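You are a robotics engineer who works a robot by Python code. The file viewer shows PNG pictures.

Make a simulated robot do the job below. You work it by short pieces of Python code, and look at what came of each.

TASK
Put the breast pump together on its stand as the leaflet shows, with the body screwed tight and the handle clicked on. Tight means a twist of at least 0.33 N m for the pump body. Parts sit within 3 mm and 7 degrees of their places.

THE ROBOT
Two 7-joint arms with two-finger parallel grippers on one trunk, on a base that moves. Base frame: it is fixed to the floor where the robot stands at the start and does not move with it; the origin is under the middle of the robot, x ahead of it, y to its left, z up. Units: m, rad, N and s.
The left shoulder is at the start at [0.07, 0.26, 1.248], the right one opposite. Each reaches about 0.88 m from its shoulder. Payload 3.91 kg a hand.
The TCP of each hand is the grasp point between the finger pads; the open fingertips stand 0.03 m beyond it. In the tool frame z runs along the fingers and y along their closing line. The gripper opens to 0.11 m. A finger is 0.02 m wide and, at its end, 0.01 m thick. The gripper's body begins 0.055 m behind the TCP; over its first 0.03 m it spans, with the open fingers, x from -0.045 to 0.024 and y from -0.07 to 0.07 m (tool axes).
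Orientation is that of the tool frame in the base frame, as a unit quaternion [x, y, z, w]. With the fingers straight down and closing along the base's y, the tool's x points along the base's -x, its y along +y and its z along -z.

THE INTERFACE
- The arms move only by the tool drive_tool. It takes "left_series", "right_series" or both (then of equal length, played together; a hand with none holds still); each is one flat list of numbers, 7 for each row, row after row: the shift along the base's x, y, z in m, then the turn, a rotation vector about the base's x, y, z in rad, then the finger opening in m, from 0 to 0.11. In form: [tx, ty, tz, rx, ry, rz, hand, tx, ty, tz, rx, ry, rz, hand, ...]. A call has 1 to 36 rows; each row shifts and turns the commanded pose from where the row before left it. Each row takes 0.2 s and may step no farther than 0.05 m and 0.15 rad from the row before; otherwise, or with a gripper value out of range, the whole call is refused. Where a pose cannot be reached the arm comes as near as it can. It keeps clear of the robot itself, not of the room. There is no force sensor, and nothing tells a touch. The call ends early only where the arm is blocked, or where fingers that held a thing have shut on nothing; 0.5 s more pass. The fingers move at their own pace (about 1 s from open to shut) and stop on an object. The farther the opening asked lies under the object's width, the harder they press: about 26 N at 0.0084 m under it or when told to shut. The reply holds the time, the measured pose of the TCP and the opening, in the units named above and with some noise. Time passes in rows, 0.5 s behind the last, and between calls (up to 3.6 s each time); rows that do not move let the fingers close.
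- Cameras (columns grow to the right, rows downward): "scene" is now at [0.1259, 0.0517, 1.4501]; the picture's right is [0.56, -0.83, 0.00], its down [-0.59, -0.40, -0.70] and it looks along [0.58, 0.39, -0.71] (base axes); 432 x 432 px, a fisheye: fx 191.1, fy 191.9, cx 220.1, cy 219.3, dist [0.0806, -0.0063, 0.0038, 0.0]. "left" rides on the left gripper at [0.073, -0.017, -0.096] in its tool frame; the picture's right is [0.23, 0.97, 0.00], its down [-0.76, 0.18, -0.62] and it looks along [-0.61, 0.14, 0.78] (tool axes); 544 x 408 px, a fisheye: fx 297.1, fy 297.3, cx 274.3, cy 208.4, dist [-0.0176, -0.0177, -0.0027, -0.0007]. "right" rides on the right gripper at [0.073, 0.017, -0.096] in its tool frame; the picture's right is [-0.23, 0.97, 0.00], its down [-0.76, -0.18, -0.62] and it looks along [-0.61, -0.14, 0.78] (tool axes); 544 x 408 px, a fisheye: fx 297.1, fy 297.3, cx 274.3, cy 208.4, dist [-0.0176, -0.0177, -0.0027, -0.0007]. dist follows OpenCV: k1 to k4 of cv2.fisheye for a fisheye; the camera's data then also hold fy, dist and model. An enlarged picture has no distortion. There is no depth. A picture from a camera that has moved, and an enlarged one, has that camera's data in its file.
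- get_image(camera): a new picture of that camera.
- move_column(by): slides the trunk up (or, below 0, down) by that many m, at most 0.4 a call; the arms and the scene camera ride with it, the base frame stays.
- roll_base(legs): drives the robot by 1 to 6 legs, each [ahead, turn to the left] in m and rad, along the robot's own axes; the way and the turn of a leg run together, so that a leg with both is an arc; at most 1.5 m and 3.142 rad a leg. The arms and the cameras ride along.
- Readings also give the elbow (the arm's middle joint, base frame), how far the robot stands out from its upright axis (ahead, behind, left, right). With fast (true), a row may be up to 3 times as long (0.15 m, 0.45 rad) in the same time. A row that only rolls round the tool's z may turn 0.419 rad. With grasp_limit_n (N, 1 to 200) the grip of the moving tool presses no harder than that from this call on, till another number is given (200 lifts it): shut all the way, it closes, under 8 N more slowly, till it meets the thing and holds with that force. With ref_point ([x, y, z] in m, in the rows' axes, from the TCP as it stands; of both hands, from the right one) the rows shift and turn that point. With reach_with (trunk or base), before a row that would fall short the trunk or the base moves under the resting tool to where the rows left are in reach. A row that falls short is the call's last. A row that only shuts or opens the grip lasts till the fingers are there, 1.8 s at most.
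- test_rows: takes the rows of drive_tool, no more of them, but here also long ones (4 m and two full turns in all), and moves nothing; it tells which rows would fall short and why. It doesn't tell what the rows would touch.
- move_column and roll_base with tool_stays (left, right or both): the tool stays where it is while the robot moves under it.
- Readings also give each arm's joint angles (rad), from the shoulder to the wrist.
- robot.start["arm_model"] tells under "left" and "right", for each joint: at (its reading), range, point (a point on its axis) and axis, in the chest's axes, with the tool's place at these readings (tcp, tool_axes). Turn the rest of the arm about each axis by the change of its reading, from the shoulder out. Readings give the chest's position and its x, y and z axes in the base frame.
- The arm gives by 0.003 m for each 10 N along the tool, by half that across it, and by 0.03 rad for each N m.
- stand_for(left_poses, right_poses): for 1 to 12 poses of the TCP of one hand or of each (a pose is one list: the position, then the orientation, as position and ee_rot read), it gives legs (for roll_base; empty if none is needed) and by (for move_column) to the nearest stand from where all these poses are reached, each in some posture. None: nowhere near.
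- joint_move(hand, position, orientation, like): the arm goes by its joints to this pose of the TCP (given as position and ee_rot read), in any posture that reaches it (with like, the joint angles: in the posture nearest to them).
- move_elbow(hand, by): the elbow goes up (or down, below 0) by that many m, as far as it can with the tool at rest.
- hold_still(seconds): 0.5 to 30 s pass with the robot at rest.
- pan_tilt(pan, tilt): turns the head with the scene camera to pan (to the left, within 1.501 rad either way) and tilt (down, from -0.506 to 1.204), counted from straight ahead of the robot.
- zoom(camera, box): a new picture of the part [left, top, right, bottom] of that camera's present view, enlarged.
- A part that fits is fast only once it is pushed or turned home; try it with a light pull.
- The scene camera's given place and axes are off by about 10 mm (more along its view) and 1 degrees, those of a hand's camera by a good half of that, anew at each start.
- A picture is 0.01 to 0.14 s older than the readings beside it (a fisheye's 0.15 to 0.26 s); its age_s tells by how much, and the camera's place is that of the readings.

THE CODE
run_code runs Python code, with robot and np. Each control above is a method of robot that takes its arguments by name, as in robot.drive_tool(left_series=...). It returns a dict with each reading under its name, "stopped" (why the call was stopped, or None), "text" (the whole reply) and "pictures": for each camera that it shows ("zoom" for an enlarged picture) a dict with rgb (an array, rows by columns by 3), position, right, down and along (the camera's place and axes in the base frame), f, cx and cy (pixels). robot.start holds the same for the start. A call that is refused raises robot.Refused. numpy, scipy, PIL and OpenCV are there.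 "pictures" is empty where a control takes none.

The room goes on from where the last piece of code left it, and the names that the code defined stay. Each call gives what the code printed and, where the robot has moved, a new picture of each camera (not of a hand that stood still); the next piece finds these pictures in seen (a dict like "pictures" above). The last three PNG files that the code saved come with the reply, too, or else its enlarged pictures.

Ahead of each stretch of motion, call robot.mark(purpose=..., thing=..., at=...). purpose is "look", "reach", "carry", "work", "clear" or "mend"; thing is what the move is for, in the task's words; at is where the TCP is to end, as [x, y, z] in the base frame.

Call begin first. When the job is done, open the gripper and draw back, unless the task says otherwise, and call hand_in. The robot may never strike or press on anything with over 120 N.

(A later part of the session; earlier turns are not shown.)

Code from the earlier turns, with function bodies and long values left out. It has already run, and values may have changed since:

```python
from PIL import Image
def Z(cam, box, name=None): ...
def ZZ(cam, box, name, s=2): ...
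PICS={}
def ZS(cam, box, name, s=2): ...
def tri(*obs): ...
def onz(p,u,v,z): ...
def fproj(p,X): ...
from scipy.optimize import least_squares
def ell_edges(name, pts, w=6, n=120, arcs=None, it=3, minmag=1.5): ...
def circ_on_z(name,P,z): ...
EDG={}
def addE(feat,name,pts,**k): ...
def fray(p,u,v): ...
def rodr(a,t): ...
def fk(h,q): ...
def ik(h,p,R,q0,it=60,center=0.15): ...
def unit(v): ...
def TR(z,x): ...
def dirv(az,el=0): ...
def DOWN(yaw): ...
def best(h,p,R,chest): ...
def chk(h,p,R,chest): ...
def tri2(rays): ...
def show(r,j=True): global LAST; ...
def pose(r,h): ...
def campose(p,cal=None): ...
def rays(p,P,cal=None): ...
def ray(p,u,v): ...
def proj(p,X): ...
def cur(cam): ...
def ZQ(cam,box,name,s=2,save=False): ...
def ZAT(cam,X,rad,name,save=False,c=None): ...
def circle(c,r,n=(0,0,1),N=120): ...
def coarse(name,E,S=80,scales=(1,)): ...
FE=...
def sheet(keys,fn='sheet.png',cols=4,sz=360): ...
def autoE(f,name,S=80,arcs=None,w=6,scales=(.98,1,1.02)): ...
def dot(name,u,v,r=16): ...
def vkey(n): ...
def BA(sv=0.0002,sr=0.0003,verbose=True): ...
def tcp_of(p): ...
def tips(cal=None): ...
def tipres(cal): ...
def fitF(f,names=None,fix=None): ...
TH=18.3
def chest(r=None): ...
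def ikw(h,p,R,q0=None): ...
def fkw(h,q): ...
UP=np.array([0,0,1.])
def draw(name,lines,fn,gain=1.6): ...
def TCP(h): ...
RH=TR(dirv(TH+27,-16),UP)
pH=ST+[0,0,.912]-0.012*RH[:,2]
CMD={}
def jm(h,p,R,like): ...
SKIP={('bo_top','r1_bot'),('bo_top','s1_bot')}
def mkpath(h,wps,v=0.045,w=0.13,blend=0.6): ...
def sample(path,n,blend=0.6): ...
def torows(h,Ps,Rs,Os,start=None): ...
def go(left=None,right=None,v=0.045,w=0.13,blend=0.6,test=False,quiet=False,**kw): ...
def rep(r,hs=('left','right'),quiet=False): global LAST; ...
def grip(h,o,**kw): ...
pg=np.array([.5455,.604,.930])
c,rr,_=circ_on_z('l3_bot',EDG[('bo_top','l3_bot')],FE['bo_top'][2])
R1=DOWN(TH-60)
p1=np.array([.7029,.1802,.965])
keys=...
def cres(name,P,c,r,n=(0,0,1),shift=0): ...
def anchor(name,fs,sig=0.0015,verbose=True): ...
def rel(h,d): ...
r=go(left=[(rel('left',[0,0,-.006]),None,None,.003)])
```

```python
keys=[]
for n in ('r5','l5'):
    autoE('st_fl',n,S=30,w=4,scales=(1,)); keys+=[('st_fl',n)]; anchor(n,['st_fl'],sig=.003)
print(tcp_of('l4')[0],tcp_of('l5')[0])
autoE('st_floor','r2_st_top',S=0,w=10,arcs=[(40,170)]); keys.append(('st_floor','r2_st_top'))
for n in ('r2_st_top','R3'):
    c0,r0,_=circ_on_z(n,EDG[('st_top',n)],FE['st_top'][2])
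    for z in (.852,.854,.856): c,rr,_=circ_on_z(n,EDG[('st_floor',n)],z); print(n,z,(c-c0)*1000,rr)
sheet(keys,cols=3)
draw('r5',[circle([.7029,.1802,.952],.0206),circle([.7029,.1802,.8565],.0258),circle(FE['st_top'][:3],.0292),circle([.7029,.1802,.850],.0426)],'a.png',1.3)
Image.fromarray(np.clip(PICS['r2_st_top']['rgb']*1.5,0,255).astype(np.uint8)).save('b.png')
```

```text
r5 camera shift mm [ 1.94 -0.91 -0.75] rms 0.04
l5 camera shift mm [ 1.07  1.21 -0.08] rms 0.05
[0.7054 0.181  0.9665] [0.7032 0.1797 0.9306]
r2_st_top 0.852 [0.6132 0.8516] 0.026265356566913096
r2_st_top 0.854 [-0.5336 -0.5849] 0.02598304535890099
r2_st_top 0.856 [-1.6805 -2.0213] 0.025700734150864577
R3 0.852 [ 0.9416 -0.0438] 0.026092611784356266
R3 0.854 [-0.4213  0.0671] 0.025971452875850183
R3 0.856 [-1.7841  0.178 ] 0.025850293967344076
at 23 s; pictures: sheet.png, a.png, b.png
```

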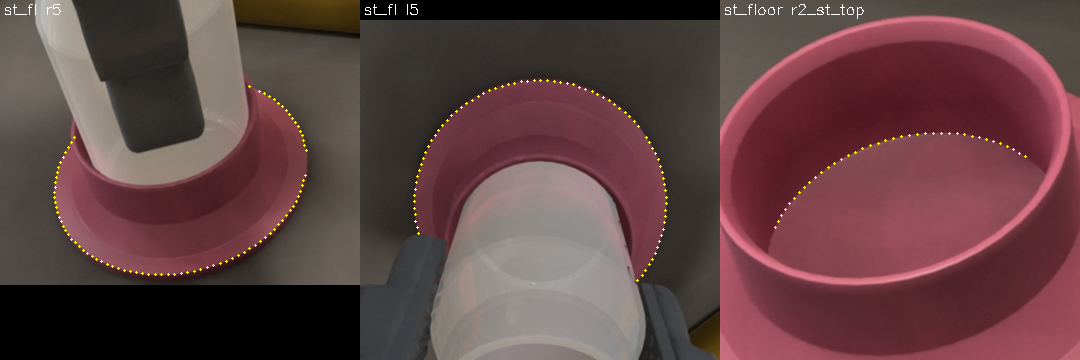

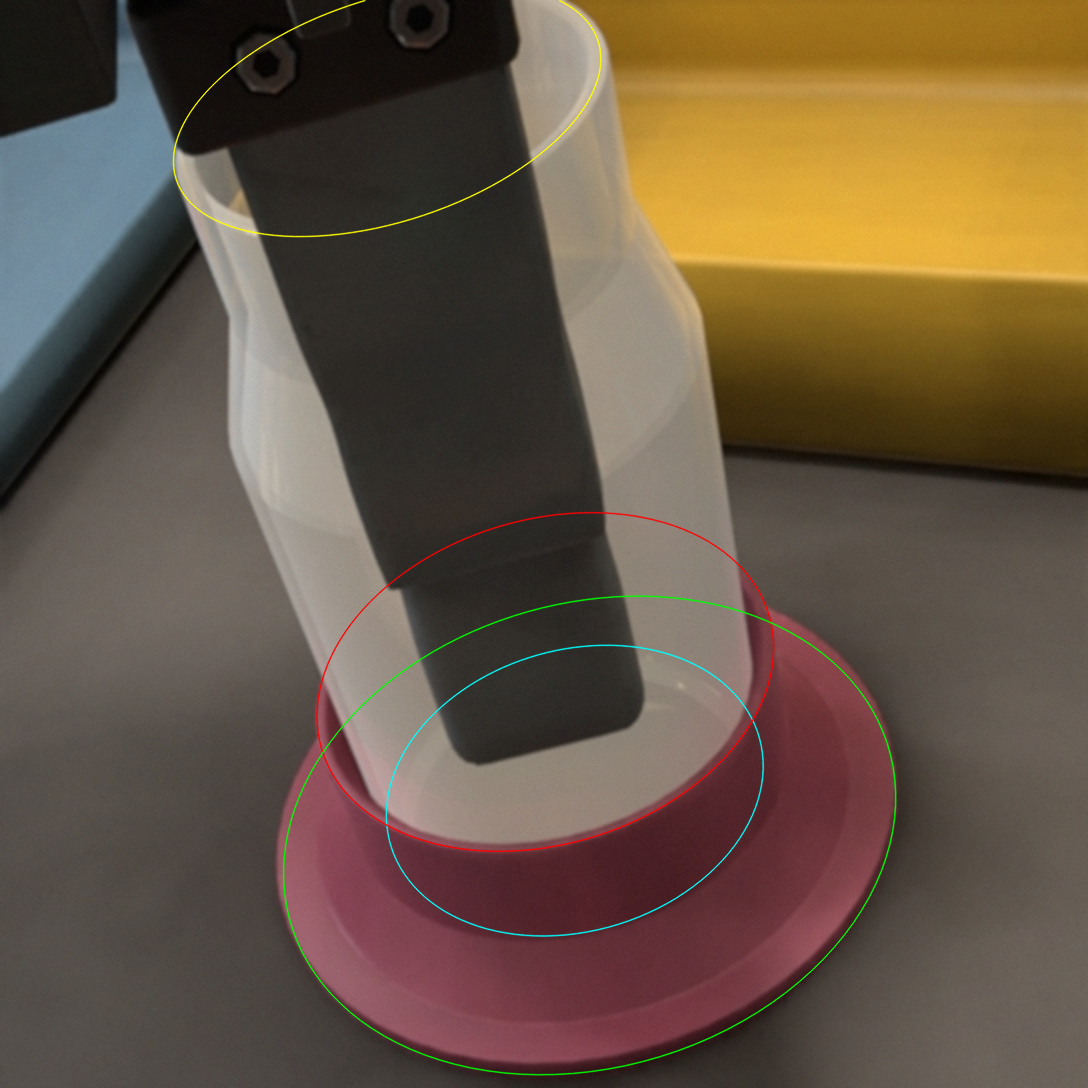

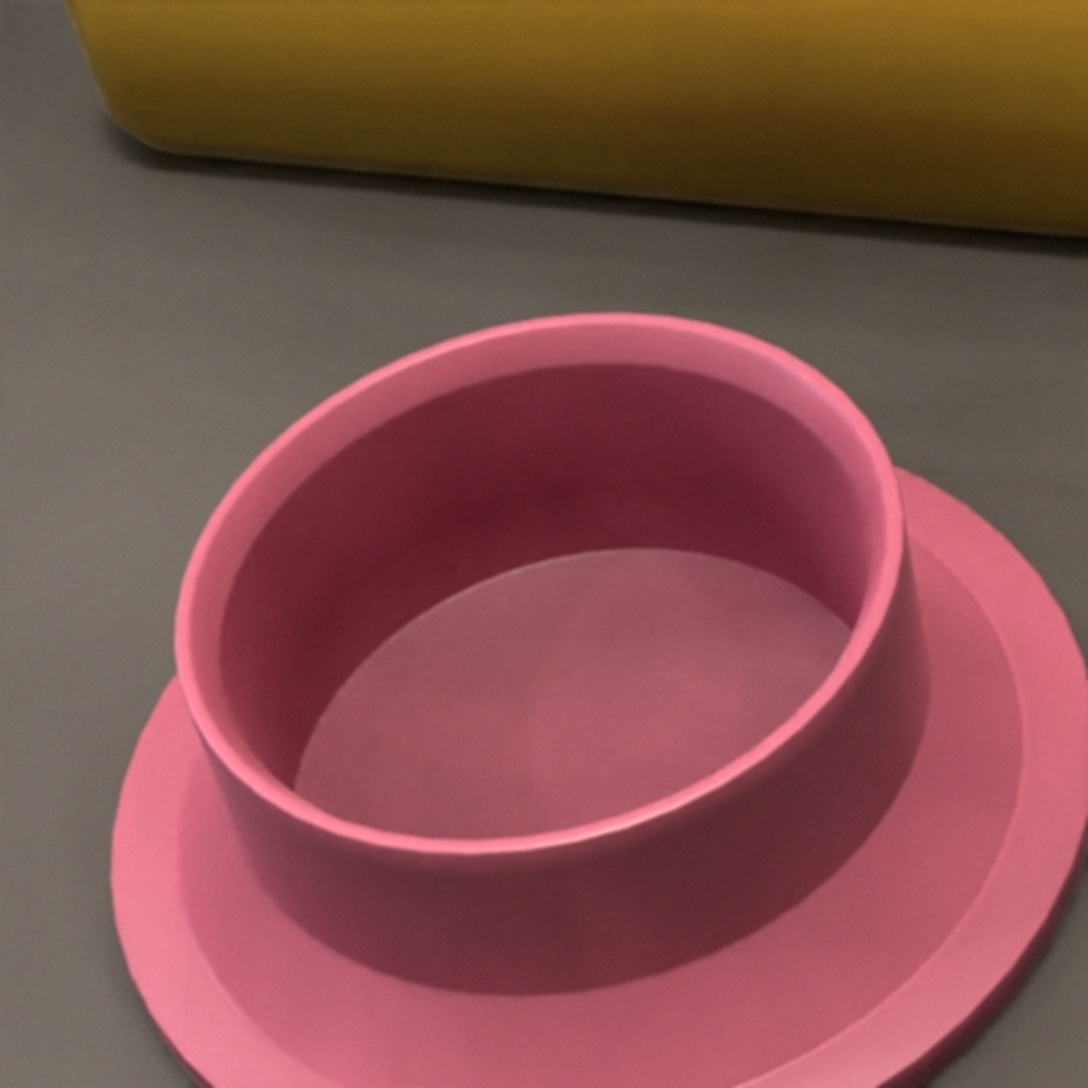

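```python
def oncyl(name,u,v,c,r,far=False):
    o,d=ray(name,u,v); w=o[:2]-np.array(c[:2]); a=d[:2]@d[:2]; b=w@d[:2]; D=np.sqrt(max(b*b-a*(w@w-r*r),0)); t=(-b+(D if far else -D))/a; return o+t*d
print(oncyl('r4',665,441,[.705,.1812],.0235,True),oncyl('r5',682,686,[.7029,.1802],.0235,True))
print(oncyl('r4',510,423,[.705,.1812],.035),oncyl('r5',552,746,[.7029,.1802],.035))
print(oncyl('r4',520,734,[.705,.1812],.0255))
for n in ('l3_bot','l4','l5'):
    P,R=tcp_of(n); FE['tmp']=np.r_[P[:2],P[2]+0.0215,.0206]
    autoE('tmp',n,S=25,w=5,scales=(1,),arcs=[(30,150)]); o,d=rays(n,EDG[('tmp',n)]); o=R.T@(o-P); d=d@R
    X=(o+d*((-0.0215-o[2])/d[:,2])[:,None])[:,:2]; s=np.linalg.lstsq(np.c_[2*X,np.ones(len(X))],(X**2).sum(1),rcond=None)[0]; rr=np.sqrt(s[2]+s[0]**2+s[1]**2); print(n,s[:2],rr,s[0]+rr)
```

```text
[0.7283 0.1846 0.8887] [0.7264 0.1798 0.8538]
[0.6826 0.1543 0.9358] [0.6804 0.1534 0.8997]
[0.6836 0.1674 0.8909]
l3_bot [0.0005 0.0007] 0.02079162700330726 0.021264826823374404
l4 [ 0.0009 -0.0006] 0.01874463180457649 0.019684101432988692
l5 [ 0.0005 -0.0003] 0.020876183587040142 0.021331891124032443
at 23 s; pictures: none, as the robot has not moved
```

```python
robot.mark(purpose='work',thing='bottle',at=rel('left',[0,0,.012]).tolist())
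r=go(left=[(rel('left',[0,0,.012]),None,None,.005)])
ZAT('right',[.703,.18,.89],0.06,'r6',save=True);ZAT('left',[.703,.18,.87],0.055,'l6');
for n in ('r6','l6'):
    autoE('st_fl',n,S=40,w=4,scales=(.98,1,1.02))
F0=FE['st_fl'].copy(); fitF('st_fl',['r6','l6']); FE['st_fl']=F0; SKIP|={('st_fl','r6'),('st_fl','l6')}
```

```text
t23.7 left cmd [0.7008 0.1792 0.935 ] err mm cam [-0.2 -1.4 -2. ] rd [-0.2 -0.9 -1.1] rot mrad [-3.5 -1.1 -0.6] [-1.4 -3.7 -0.5] open 0.0508
     q [1.543, -0.211, -2.035, 1.19, -1.127, 0.14, 1.965] elb [0.5603, 0.3443, 1.2987] chest z 1.3183
st_fl ['r6', 'l6'] [0.7003 0.1778 0.8552 0.0423] rms mm 0.48
at 24 s; pictures: scene, left, r6.png
```

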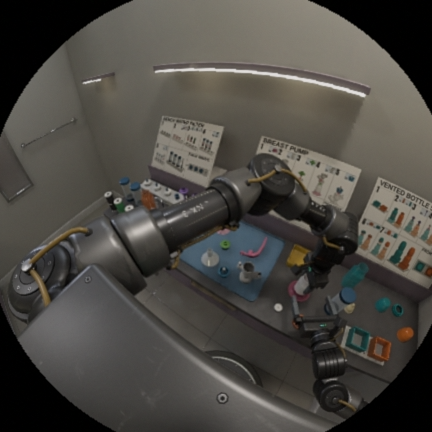

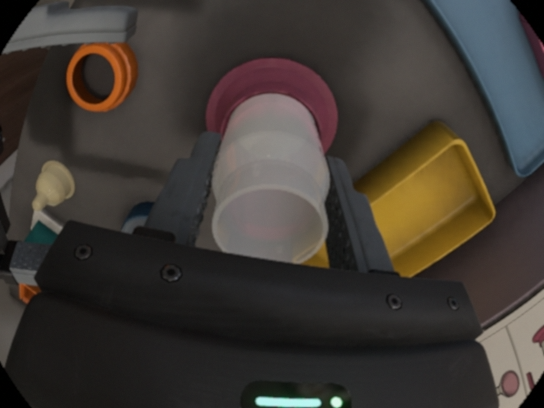

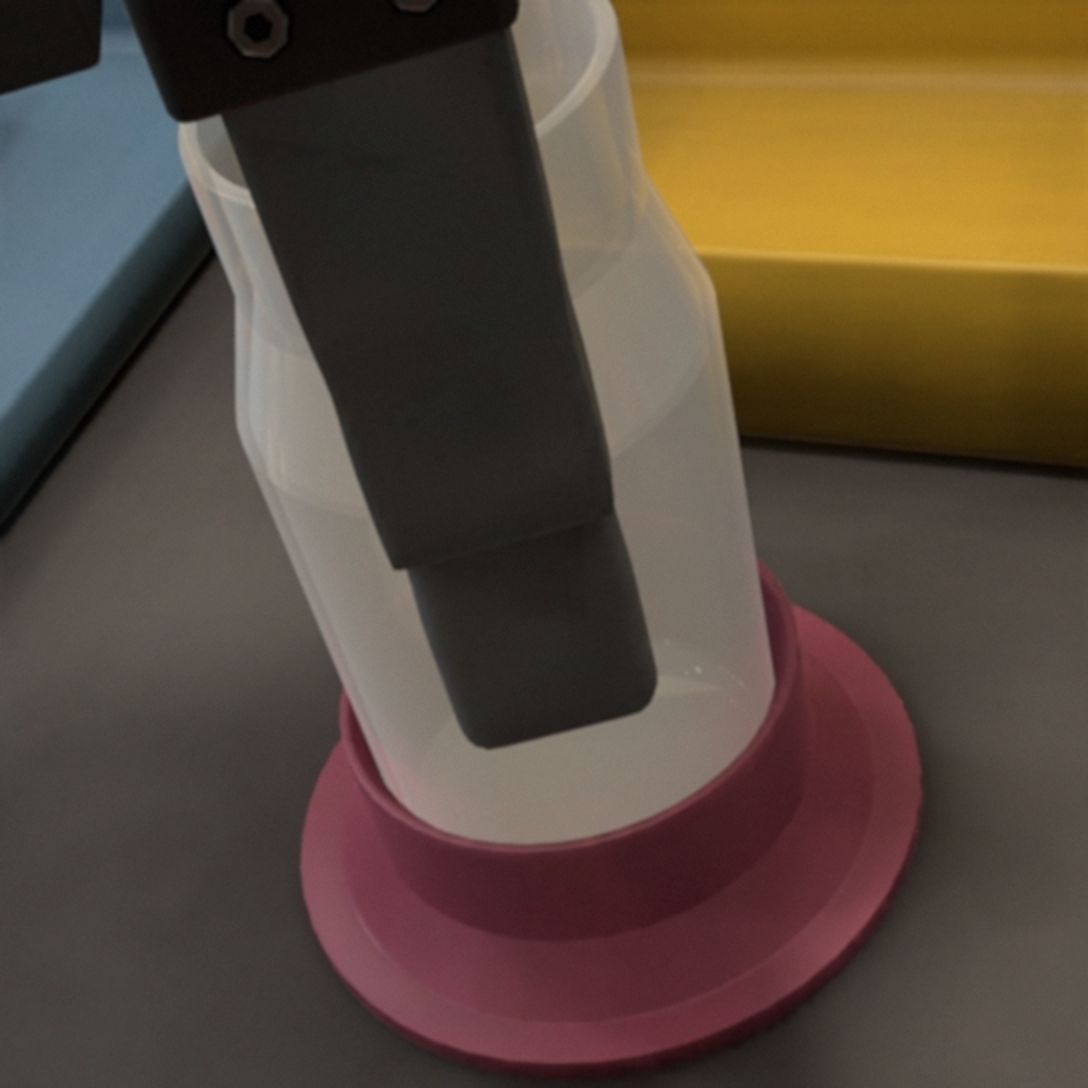

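```python
def intool(f,n,rad=None):
    rad=rad or FE[f][3]; s=least_squares(lambda c:cres(n,EDG[(f,n)],c,rad)*1000,np.array(FE[f][:3]),x_scale=.001); P,R=tcp_of(n); return R.T@(s.x-P)
for n in ('l4','l5','l6'): print(n,intool('st_fl',n)*1000)
for n in ('r2_st_fl','r4','r5','r6'): print(n,RH@intool('st_fl',n)*1000)
```

```text
l4 [  1.6956  -2.3504 113.8429]
l5 [ 1.1429  0.0555 77.7415]
l6 [ 0.5354 -0.2099 79.7426]
r2_st_fl [ 65.5562  65.6619 -94.9168]
r4 [ 65.1288  65.4526 -94.6979]
r5 [ 64.8067  66.0822 -95.4814]
r6 [ 62.8794  65.7693 -95.0096]
at 24 s; pictures: none, as the robot has not moved
```

```python
print('valve top',tri(('L1',735,907),('S2',80,223),('R1',818,733),('L6',940,481)))
robot.mark(purpose='work',thing='bottle',at=rel('left',[0,0,-.006]).tolist())
r=go(left=[(rel('left',[0,0,-.0065]),None,None,.005)],quiet=True)
robot.mark(purpose='clear',thing='bottle',at=rel('left',[0,0,.08]).tolist())
grip('left',0.072)
ZAT('right',[.703,.18,.87],0.055,'r7');ZAT('left',[.703,.18,.87],0.055,'l7');
for n in ('r7','l7'):
    autoE('st_fl',n,S=40,w=4,scales=(.99,1,1.01)); SKIP.add(('st_fl',n))
print(intool('st_fl','l7')*1000, RH@intool('st_fl','r7')*1000)
dS=RH@(intool('st_fl','r7')-intool('st_fl','r2_st_fl')); dS[2]=0
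pH=pH+dS
pV=np.array([.6146,.5131,.9085]); RV=DOWN(TH-45)
robot.mark(purpose='reach',thing='valve',at=pV.tolist())
r=go(left=[(rel('left',[0,0,.085]),None,None,.035),([.68,.27,1.025],DOWN(TH-56),0.036),([.62,.49,1.0],RV,None),(pV+[0,0,.022],RV,None,.03)],
     right=[(rel('right',[0,0,0.0001]),None,0.085,0.000022),(pH,RH,0.085,.012)])
ZAT('left',FE['val_disc'][:3],0.035,'l8',save=True);
```

```text
valve top (array([0.6137, 0.5129, 0.8875]), array([0.0003, 0.0008, 0.0001, 0.0007]))
t24.8 left cmd [0.7008 0.1792 0.9285] err mm cam [ 0.7 -0.6  1.8] rd [ 0.5 -1.2  2.8] rot mrad [ 0.2  0.2 -1.7] [0.  0.  2.1] open 0.0508
t25.6 left cmd [0.7008 0.1792 0.9285] err mm cam [ 1.3  0.1 -0.4] rd [ 1.4 -0.6  0.8] rot mrad [ 1.3 -0.5  0. ] [ 1.2 -2.6  2.1] open 0.072
[ 0.3451 -0.7216 74.2364] [ 62.583   65.4526 -94.521 ]
t28.7 left cmd [0.6146 0.5131 0.9305] err mm cam [-1.9  0.9 -2.7] rd [-2.7  0.6 -0.5] rot mrad [-0.3  0.1 -3.5] [-1.   4.4 -4.1] open 0.0359
     q [1.602, 0.586, -2.119, 1.588, -1.04, 0.019, 1.784] elb [0.4346, 0.6131, 1.312] chest z 1.3179
t28.7 right cmd [0.6919 0.1716 0.9153] err mm cam [ 0.6  0.2 -2.4] rd [-0.9 -0.7 -3.1] rot mrad [ 1.9 -4.  -0.9] [ 3.5 -5.7 -0.5] open 0.0849
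     q [0.443, 0.471, -1.435, 1.843, 0.728, -0.565, -2.67] elb [0.5344, -0.2502, 1.0017] chest z 1.3179
at 29 s; pictures: scene, right, left, l8.png
```

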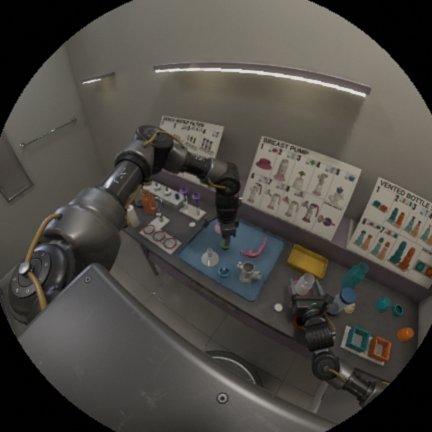

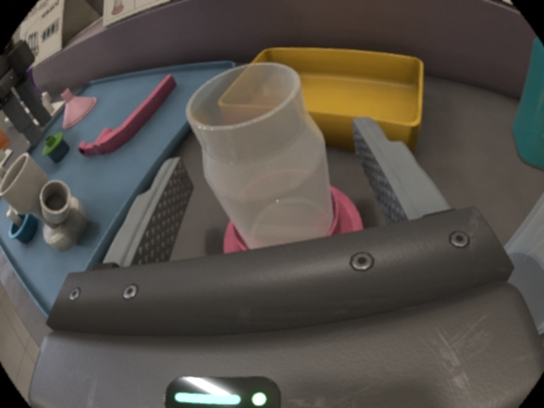

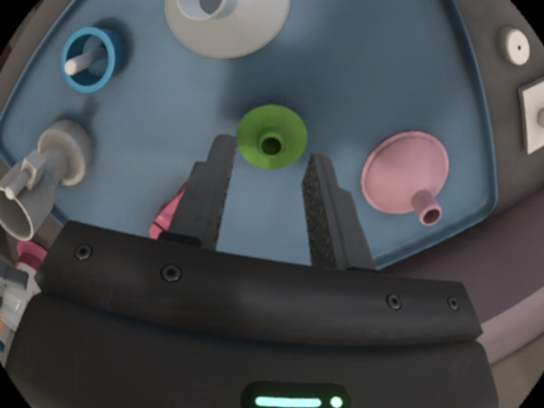

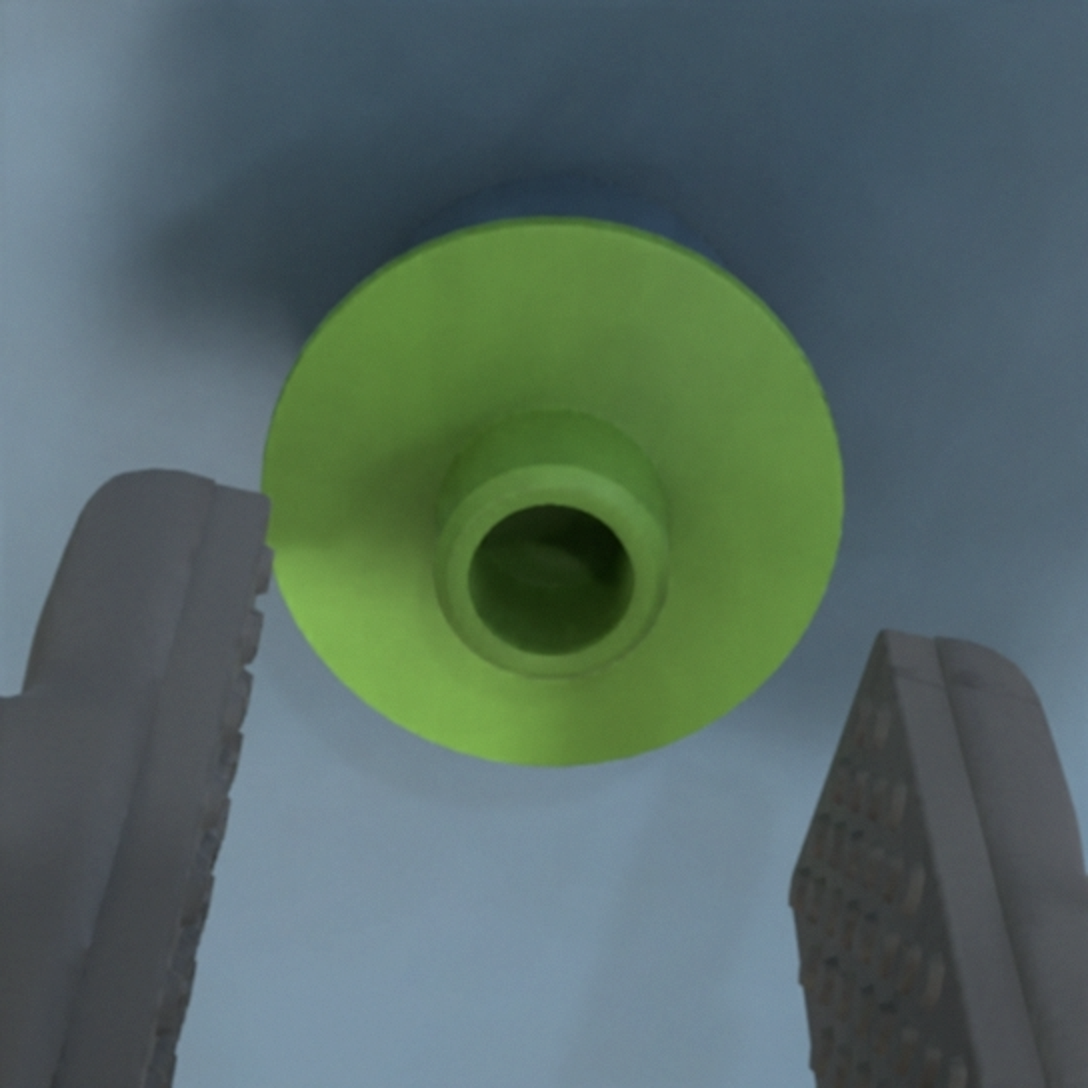

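```python
keys=[]
autoE('val_disc','l8',S=40,w=5,scales=(.99,1,1.01)); keys.append(('val_disc','l8'))
for f in ('dia_in','cu_rim'):
    n='l8_'+f; ZAT('left',FE[f][:3],FE[f][3]+.012,n); autoE(f,n,S=50,w=5,scales=(.99,1,1.01)); keys.append((f,n))
addE('val_hole','l8',[(469,578),(550,504),(635,578),(552,655),(490,528),(612,632)]); keys.append(('val_hole','l8'))
FE['mouth']=np.array([.7003,.18,.9525,.0207]); ZAT('right',FE['mouth'][:3],.03,'r8'); autoE('mouth','r8',S=60,w=5); keys.append(('mouth','r8'))
sheet(keys,cols=3)
SKIP|={('bo_top','l3_bot')}
BA(sv=0.001,sr=0.001,verbose=False)
print(intool('val_disc','l8')*1000, RH@intool('mouth','r8')*1000)
c0,_,_=circ_on_z('l8',EDG[('val_disc','l8')],FE['val_disc'][2])
for dz in (.008,.01,.012): c,rr,_=circ_on_z('l8',EDG[('val_hole','l8')],FE['val_disc'][2]+dz); print(dz,(c-c0)*1000,rr)
P,R=tcp_of('l8')
for u,v in ((272,493),(884,628),(789,902)):
    o,d=ray('l8',u,v); o=R.T@(o-P); d=R.T@d; print(o+d*(0.03-o[2])/d[2])
```

```text
left [ 1.4  3.1 -2.  -3.1  2.1 -2. ] +- [0.3 0.4 1.4 1.7 1.4 1.4]
right [ 3.1  6.4  1.7 -2.   1.3  2.2] +- [0.3 0.4 1.4 1.9 1.3 1.4]
scene [-2.2 -0.9  6.6 -7.9 12.  11.6] +- [2.  1.9 1.7 2.3 2.3 1.9]
bo_top [0.5453 0.6046 0.9528 0.0208] [0.8 0.5 1.3 0.1]
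cu_rim [0.674  0.6035 0.8549 0.0368] [0.9 0.6 1.4 0.1]
dia_in [0.5308 0.4206 0.8741 0.017 ] [0.8 0.5 1.3 0. ]
st_fl [0.7036 0.1797 0.8523 0.0428] [1.  0.6 1.3 0.1]
st_top [0.7037 0.1797 0.8772 0.0293] [1.  0.6 1.3 0.1]
val_disc [0.6145 0.5135 0.8762 0.0205] [0.8 0.5 1.3 0.1]
w1 [0.5889 0.1911 0.8609] [0.9 0.6 1.3]
cost 31.194073951610033
[ 0.5712  0.1848 56.0052] [10.1829  8.7218 38.8132]
0.008 [ 1.1384 -0.4768] 0.005485243134843044
0.01 [ 0.1601 -0.2187] 0.005408582003815582
0.012 [-0.8182  0.0394] 0.005331920872749542
[ 0.0099 -0.0188  0.03  ]
[0.0098 0.0189 0.03  ]
[-0.011  0.019  0.03 ]
at 29 s; pictures: sheet.png
```

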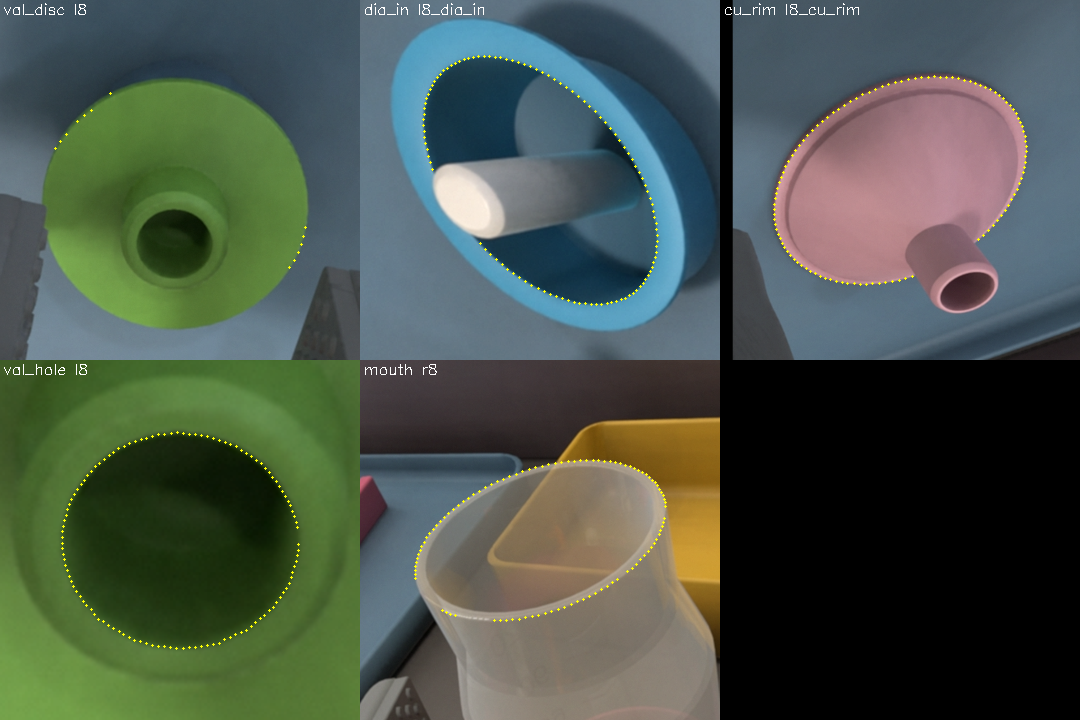

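```python
addE('val_disc','l8',[(263,470),(550,216),(843,500),(560,767),(345,300),(770,315),(350,695),(765,685)],w=5)
TIP2=[('l8',272,493),('l8',884,628)]
def tipres2(cal):
    T=tips(cal); P,R=tcp_of('l8'); Y=[]
    for n,u,v in TIP2:
        o,d=rays(n,[[u,v]],cal); o=R.T@(o-P); d=R.T@d[0]; Y.append((o+d*(0.03-o[2])/d[2])[1])
    return np.array([((T[2,1]-T[0,1])-(Y[1]-Y[0])-0.0739)/0.0003,(Y[0]+Y[1])/0.0003])
EXTRA=[tipres,tipres2]
BA(sv=0.001,sr=0.001,verbose=False)
tv=intool('val_disc','l8'); print(tv*1000, RH@intool('mouth','r8')*1000, intool('mouth','r8')*1000)
c0,_,_=circ_on_z('l8',EDG[('val_disc','l8')],FE['val_disc'][2])
for dz in (.008,.01,.012): c,rr,_=circ_on_z('l8',EDG[('val_hole','l8')],FE['val_disc'][2]+dz); print(dz,(c-c0)*1000,rr)
print(oncyl('l8',555,410,c0,.008)[2]-FE['val_disc'][2])
sheet([('val_disc','l8')],cols=1)
```

```text
left [ 1.4  3.3 -2.3 -2.4  1.7 -1.8] +- [0.2 0.3 0.6 1.6 1.4 1.4]
right [ 3.1  6.5  1.3 -1.9  1.6  2.2] +- [0.3 0.4 0.6 1.9 1.3 1.4]
scene [-2.5 -1.2  6.2 -8.2 12.1 11.6] +- [1.9 1.9 1.2 2.3 2.3 1.9]
bo_top [0.545  0.6046 0.9532 0.0208] [0.6 0.5 0.8 0.1]
cu_rim [0.6739 0.6034 0.8551 0.0368] [0.8 0.6 0.9 0.1]
dia_in [0.5306 0.4205 0.8745 0.017 ] [0.6 0.4 0.8 0. ]
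st_fl [0.7033 0.1797 0.8527 0.0428] [0.8 0.6 0.9 0.1]
st_top [0.7033 0.1797 0.8776 0.0293] [0.8 0.6 0.8 0.1]
val_disc [0.6141 0.5135 0.8766 0.0206] [0.6 0.5 0.8 0.1]
w1 [0.5885 0.1911 0.8613] [0.7 0.5 0.8]
cost 39.699718643115595
[ 1.2799 -0.1344 54.4775] [10.0082  8.5207 39.0718] [41.168   1.1204  1.8192]
0.008 [ 1.1302 -0.3226] 0.00548016630531917
0.01 [ 0.1539 -0.0643] 0.005403548459083626
0.012 [-0.8225  0.194 ] 0.005326930612769917
0.0015646822132324711
at 29 s; pictures: sheet.png
```

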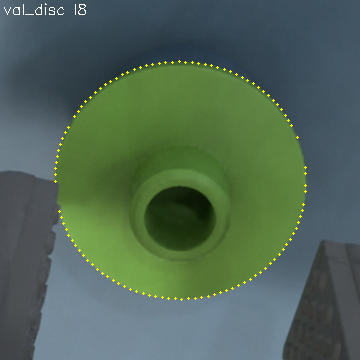

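```python
def grip2(l,r_,**kw):
    r=robot.drive_tool(left_series=[0,0,0,0,0,0,float(l)],right_series=[0,0,0,0,0,0,float(r_)],**kw); CMD['left'][2]=l;CMD['right'][2]=r_
    if r['stopped']: print(r['text'])
    rep(r,quiet=True); return r
r=go(left=[(rel('left',RV@(tv-[0,0,.0328])),None,None,.012)],right=[(rel('right',RH@[0,.001,0]),None,0.062)],quiet=True)
r=grip2(0.0,0.0)
ZAT('left',FE['val_disc'][:3],0.035,'l9',save=True)
assert 0.011<r['left_opening']<0.018
ZAT('right',FE['mouth'][:3],.03,'r9'); autoE('mouth','r9',S=60,w=5); print(intool('mouth','r9')*1000)
ZAT('scene',FE['mouth'][:3],.04,'s9'); autoE('mouth','s9',S=40,w=4); fitF('mouth',['r9','s9'])
M=FE['mouth'][:3].copy()
p1=M+[0,0,.0328+.016]
robot.mark(purpose='carry',thing='valve',at=(M+[0,0,.034]).tolist())
r=go(left=[(rel('left',[0,0,.05]),None,None,.022),([.63,.47,1.02],DOWN(TH-47),None),([.69,.22,1.035],R1,None),(p1+[0,0,.02],R1,None),(p1,None,None,.015)])
ZAT('right',M+[0,0,.005],0.036,'r10',save=True);ZAT('left',M,0.036,'l10',save=True);ZAT('scene',M,0.04,'s10');
```

```text
t30.0 left cmd [0.6134 0.5136 0.9088] err mm cam [ 0.8  0.  -0.9] rd [ 0.7  0.9 -1.1] rot mrad [-0.1 -0.  -2.7] [ 0.5  1.9 -4.1] open 0.0359
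t30.0 right cmd [0.6926 0.1709 0.9153] err mm cam [ 0.5 -0.4 -2. ] rd [-1.2 -1.1 -1.1] rot mrad [ 1.7 -4.  -1.4] [ 2.4 -3.1 -0.7] open 0.0622
t31.1 left cmd [0.6134 0.5136 0.9088] err mm cam [ 0.7 -0.1 -1.2] rd [ 0.7  0.8 -1.4] rot mrad [ 0.2 -0.2 -2.8] [ 0.5  1.9 -4.1] open 0.0152
t31.1 right cmd [0.6926 0.1709 0.9153] err mm cam [ 0.7 -0.4 -2.2] rd [-1.  -1.  -1.4] rot mrad [ 1.3 -3.8 -1.5] [ 2.4 -3.1 -0.7] open 0.0503
[41.7108  0.2162  1.1027]
mouth ['r9', 's9'] [0.702  0.1797 0.9527 0.0209] rms mm 0.26
t34.3 left cmd [0.702  0.1797 1.0015] err mm cam [ 1.3  1.6 -0.2] rd [1.3 1.  0.1] rot mrad [-2.4 -3.1  4.1] [-2.6 -1.2  3.9] open 0.0152
     q [1.672, -0.178, -1.963, 1.286, -1.199, 0.206, 2.014] elb [0.5621, 0.3572, 1.3428] chest z 1.3178
at 34 s; pictures: scene, right, left, l9.png, r10.png, l10.png
```

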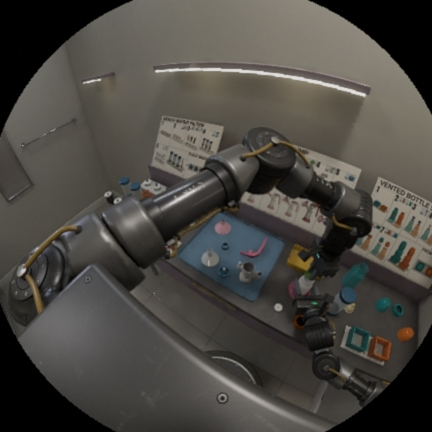

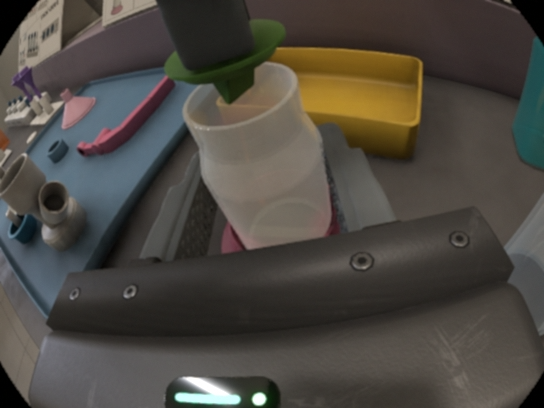

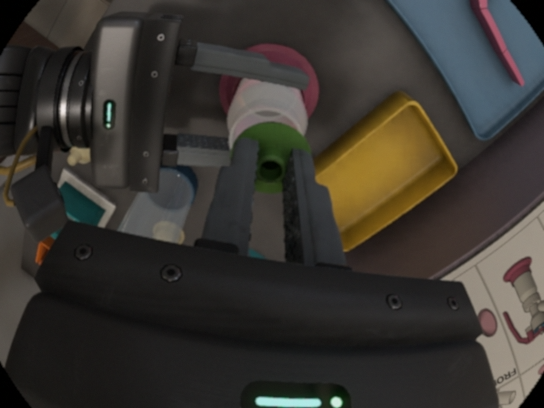

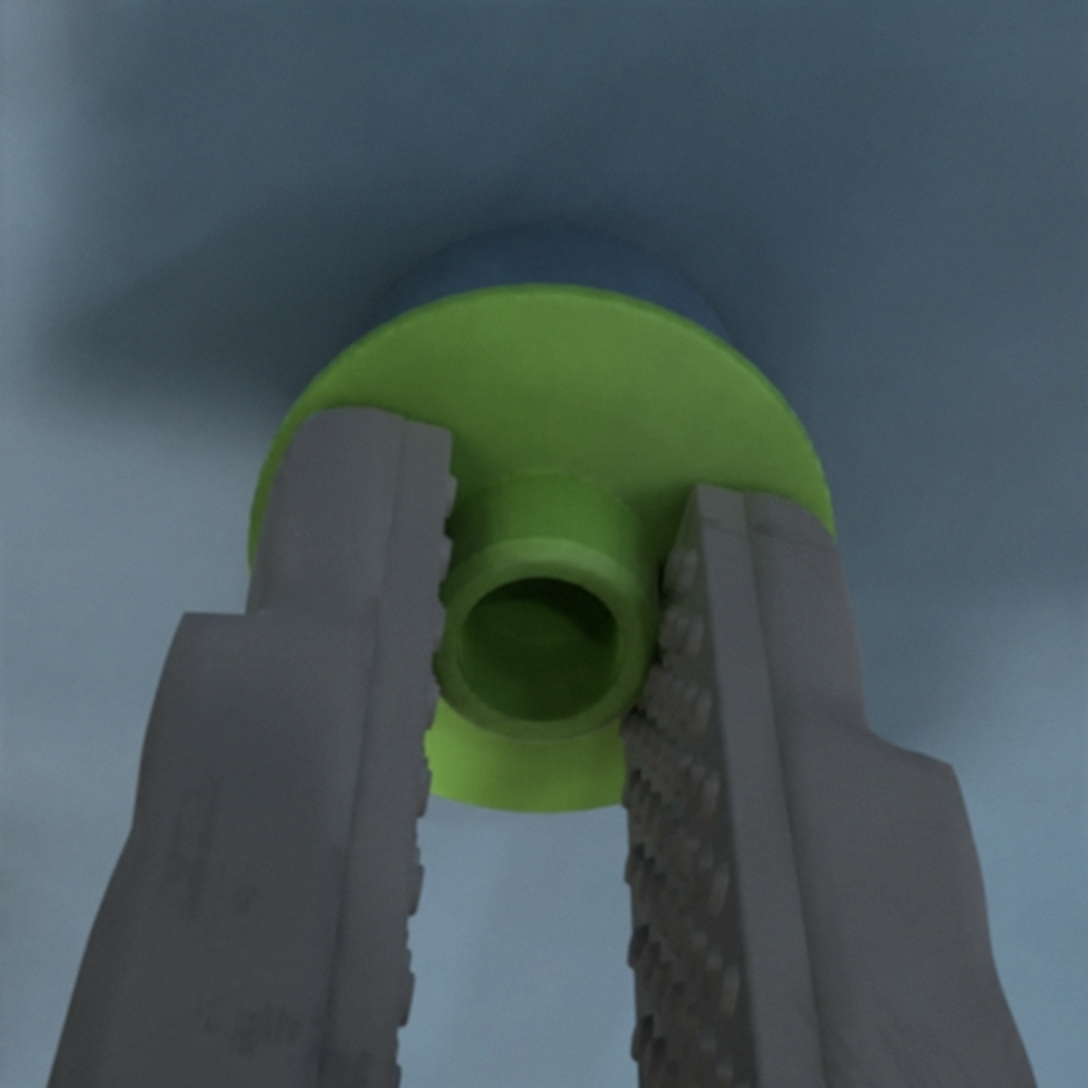

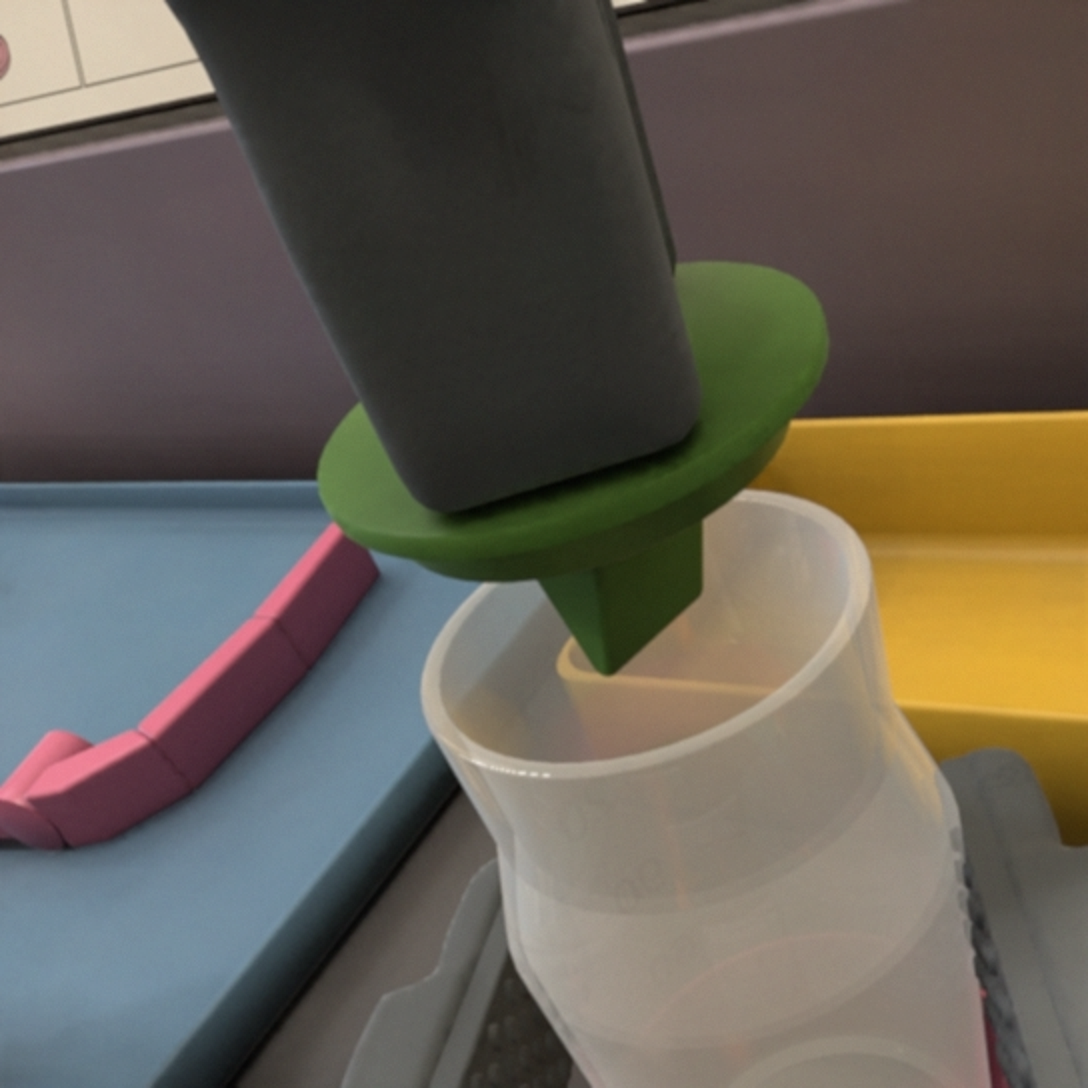

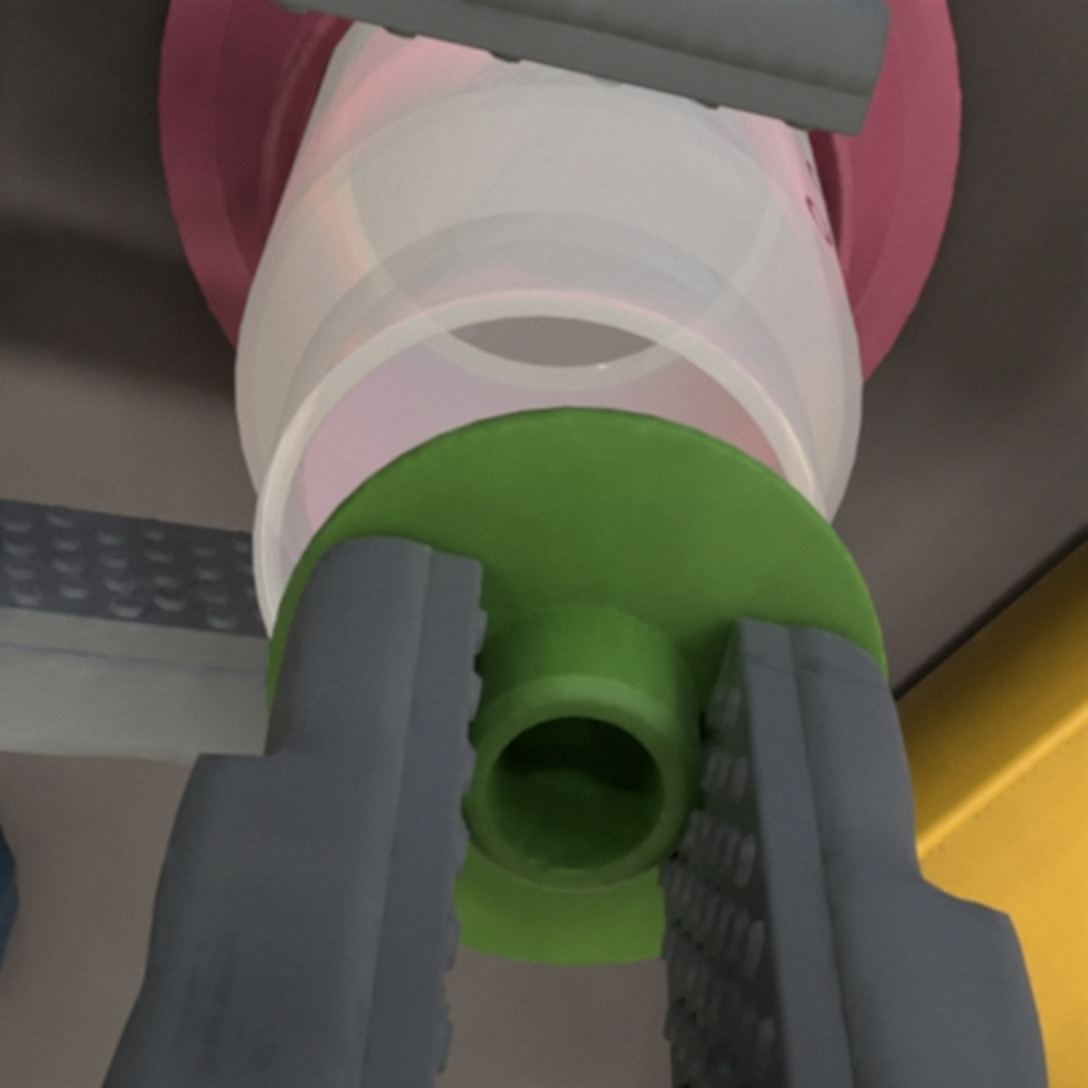

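```python
def pair(obs,circ,sig=0.0015,ref=None):
    """obs: {(feat,name):pts}; circ: {feat:[c,r,n]} ; solves centres with a free shift per view"""
    fs=list(circ); vs=sorted({k[1] for k in obs})
    def res(x):
        out=[cres(n,np.array(P,float),x[3*fs.index(f):][:3],circ[f][1],circ[f][2] if len(circ[f])>2 else UP,shift=x[3*len(fs)+3*vs.index(n):][:3])/0.00015 for (f,n),P in obs.items()]
        return np.concatenate(out+[x[3*len(fs):]/sig])
    s=least_squares(res,np.r_[np.ravel([circ[f][0] for f in fs]),np.zeros(3*len(vs))],x_scale=.001,loss='soft_l1')
    C={f:s.x[3*i:3*i+3] for i,f in enumerate(fs)}; print(C,'rms %.2f'%(np.sqrt((s.fun**2).mean())*.15),'shifts',dict(zip(vs,(s.x[3*len(fs):].reshape(-1,3)*1000).round(1))))
    return C
C=pair({('m','r10'):[(421,690),(440,632),(480,587),(450,752),(530,779),(650,763),(780,707),(850,640),(871,575),(840,518),(770,492)],
('v','r10'):[(318,480),(335,432),(358,404),(690,262),(750,264),(805,287),(829,340),(818,382),(330,515)],
('m','l10'):[(253,545),(262,620),(285,435),(380,333),(540,289),(680,322),(780,410),(820,500)],
('v','l10'):[(266,690),(300,565),(400,462),(575,408),(740,452),(840,540),(886,670),(480,954),(570,964),(650,956)]},{'m':[M,.0208],'v':[M+[0,0,.016],.0206]})
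dv=C['m']-C['v']; print(dv*1000)
```

```text
{'m': array([0.7016, 0.1793, 0.9527]), 'v': array([0.7038, 0.1812, 0.9707])} rms 0.15 shifts {'l10': array([ 0.6, -0.1,  0.1]), 'r10': array([-0.6,  0.1, -0.1])}
[ -2.147   -1.9671 -17.9818]
at 34 s; pictures: none, as the robot has not moved
```

```python
r=go(left=[(rel('left',[dv[0],dv[1],-.006]),None,None,.006),(rel('left',[dv[0],dv[1],-.0205]),None,None,.004)])
ZAT('right',M+[0,0,.005],0.036,'r11',save=True);ZAT('left',M,0.036,'l11',save=True);
```

```text
t35.9 left cmd [0.6998 0.1777 0.981 ] err mm cam [ 1.2 -0.9  5.5] rd [2.2 0.8 4.7] rot mrad [ 0.4 -3.4  3.3] [ 1.2 -2.6  3.9] open 0.0152
     q [1.639, -0.192, -1.976, 1.265, -1.189, 0.183, 2.011] elb [0.5619, 0.3496, 1.3308] chest z 1.3184
at 36 s; pictures: scene, left, r11.png, l11.png
```

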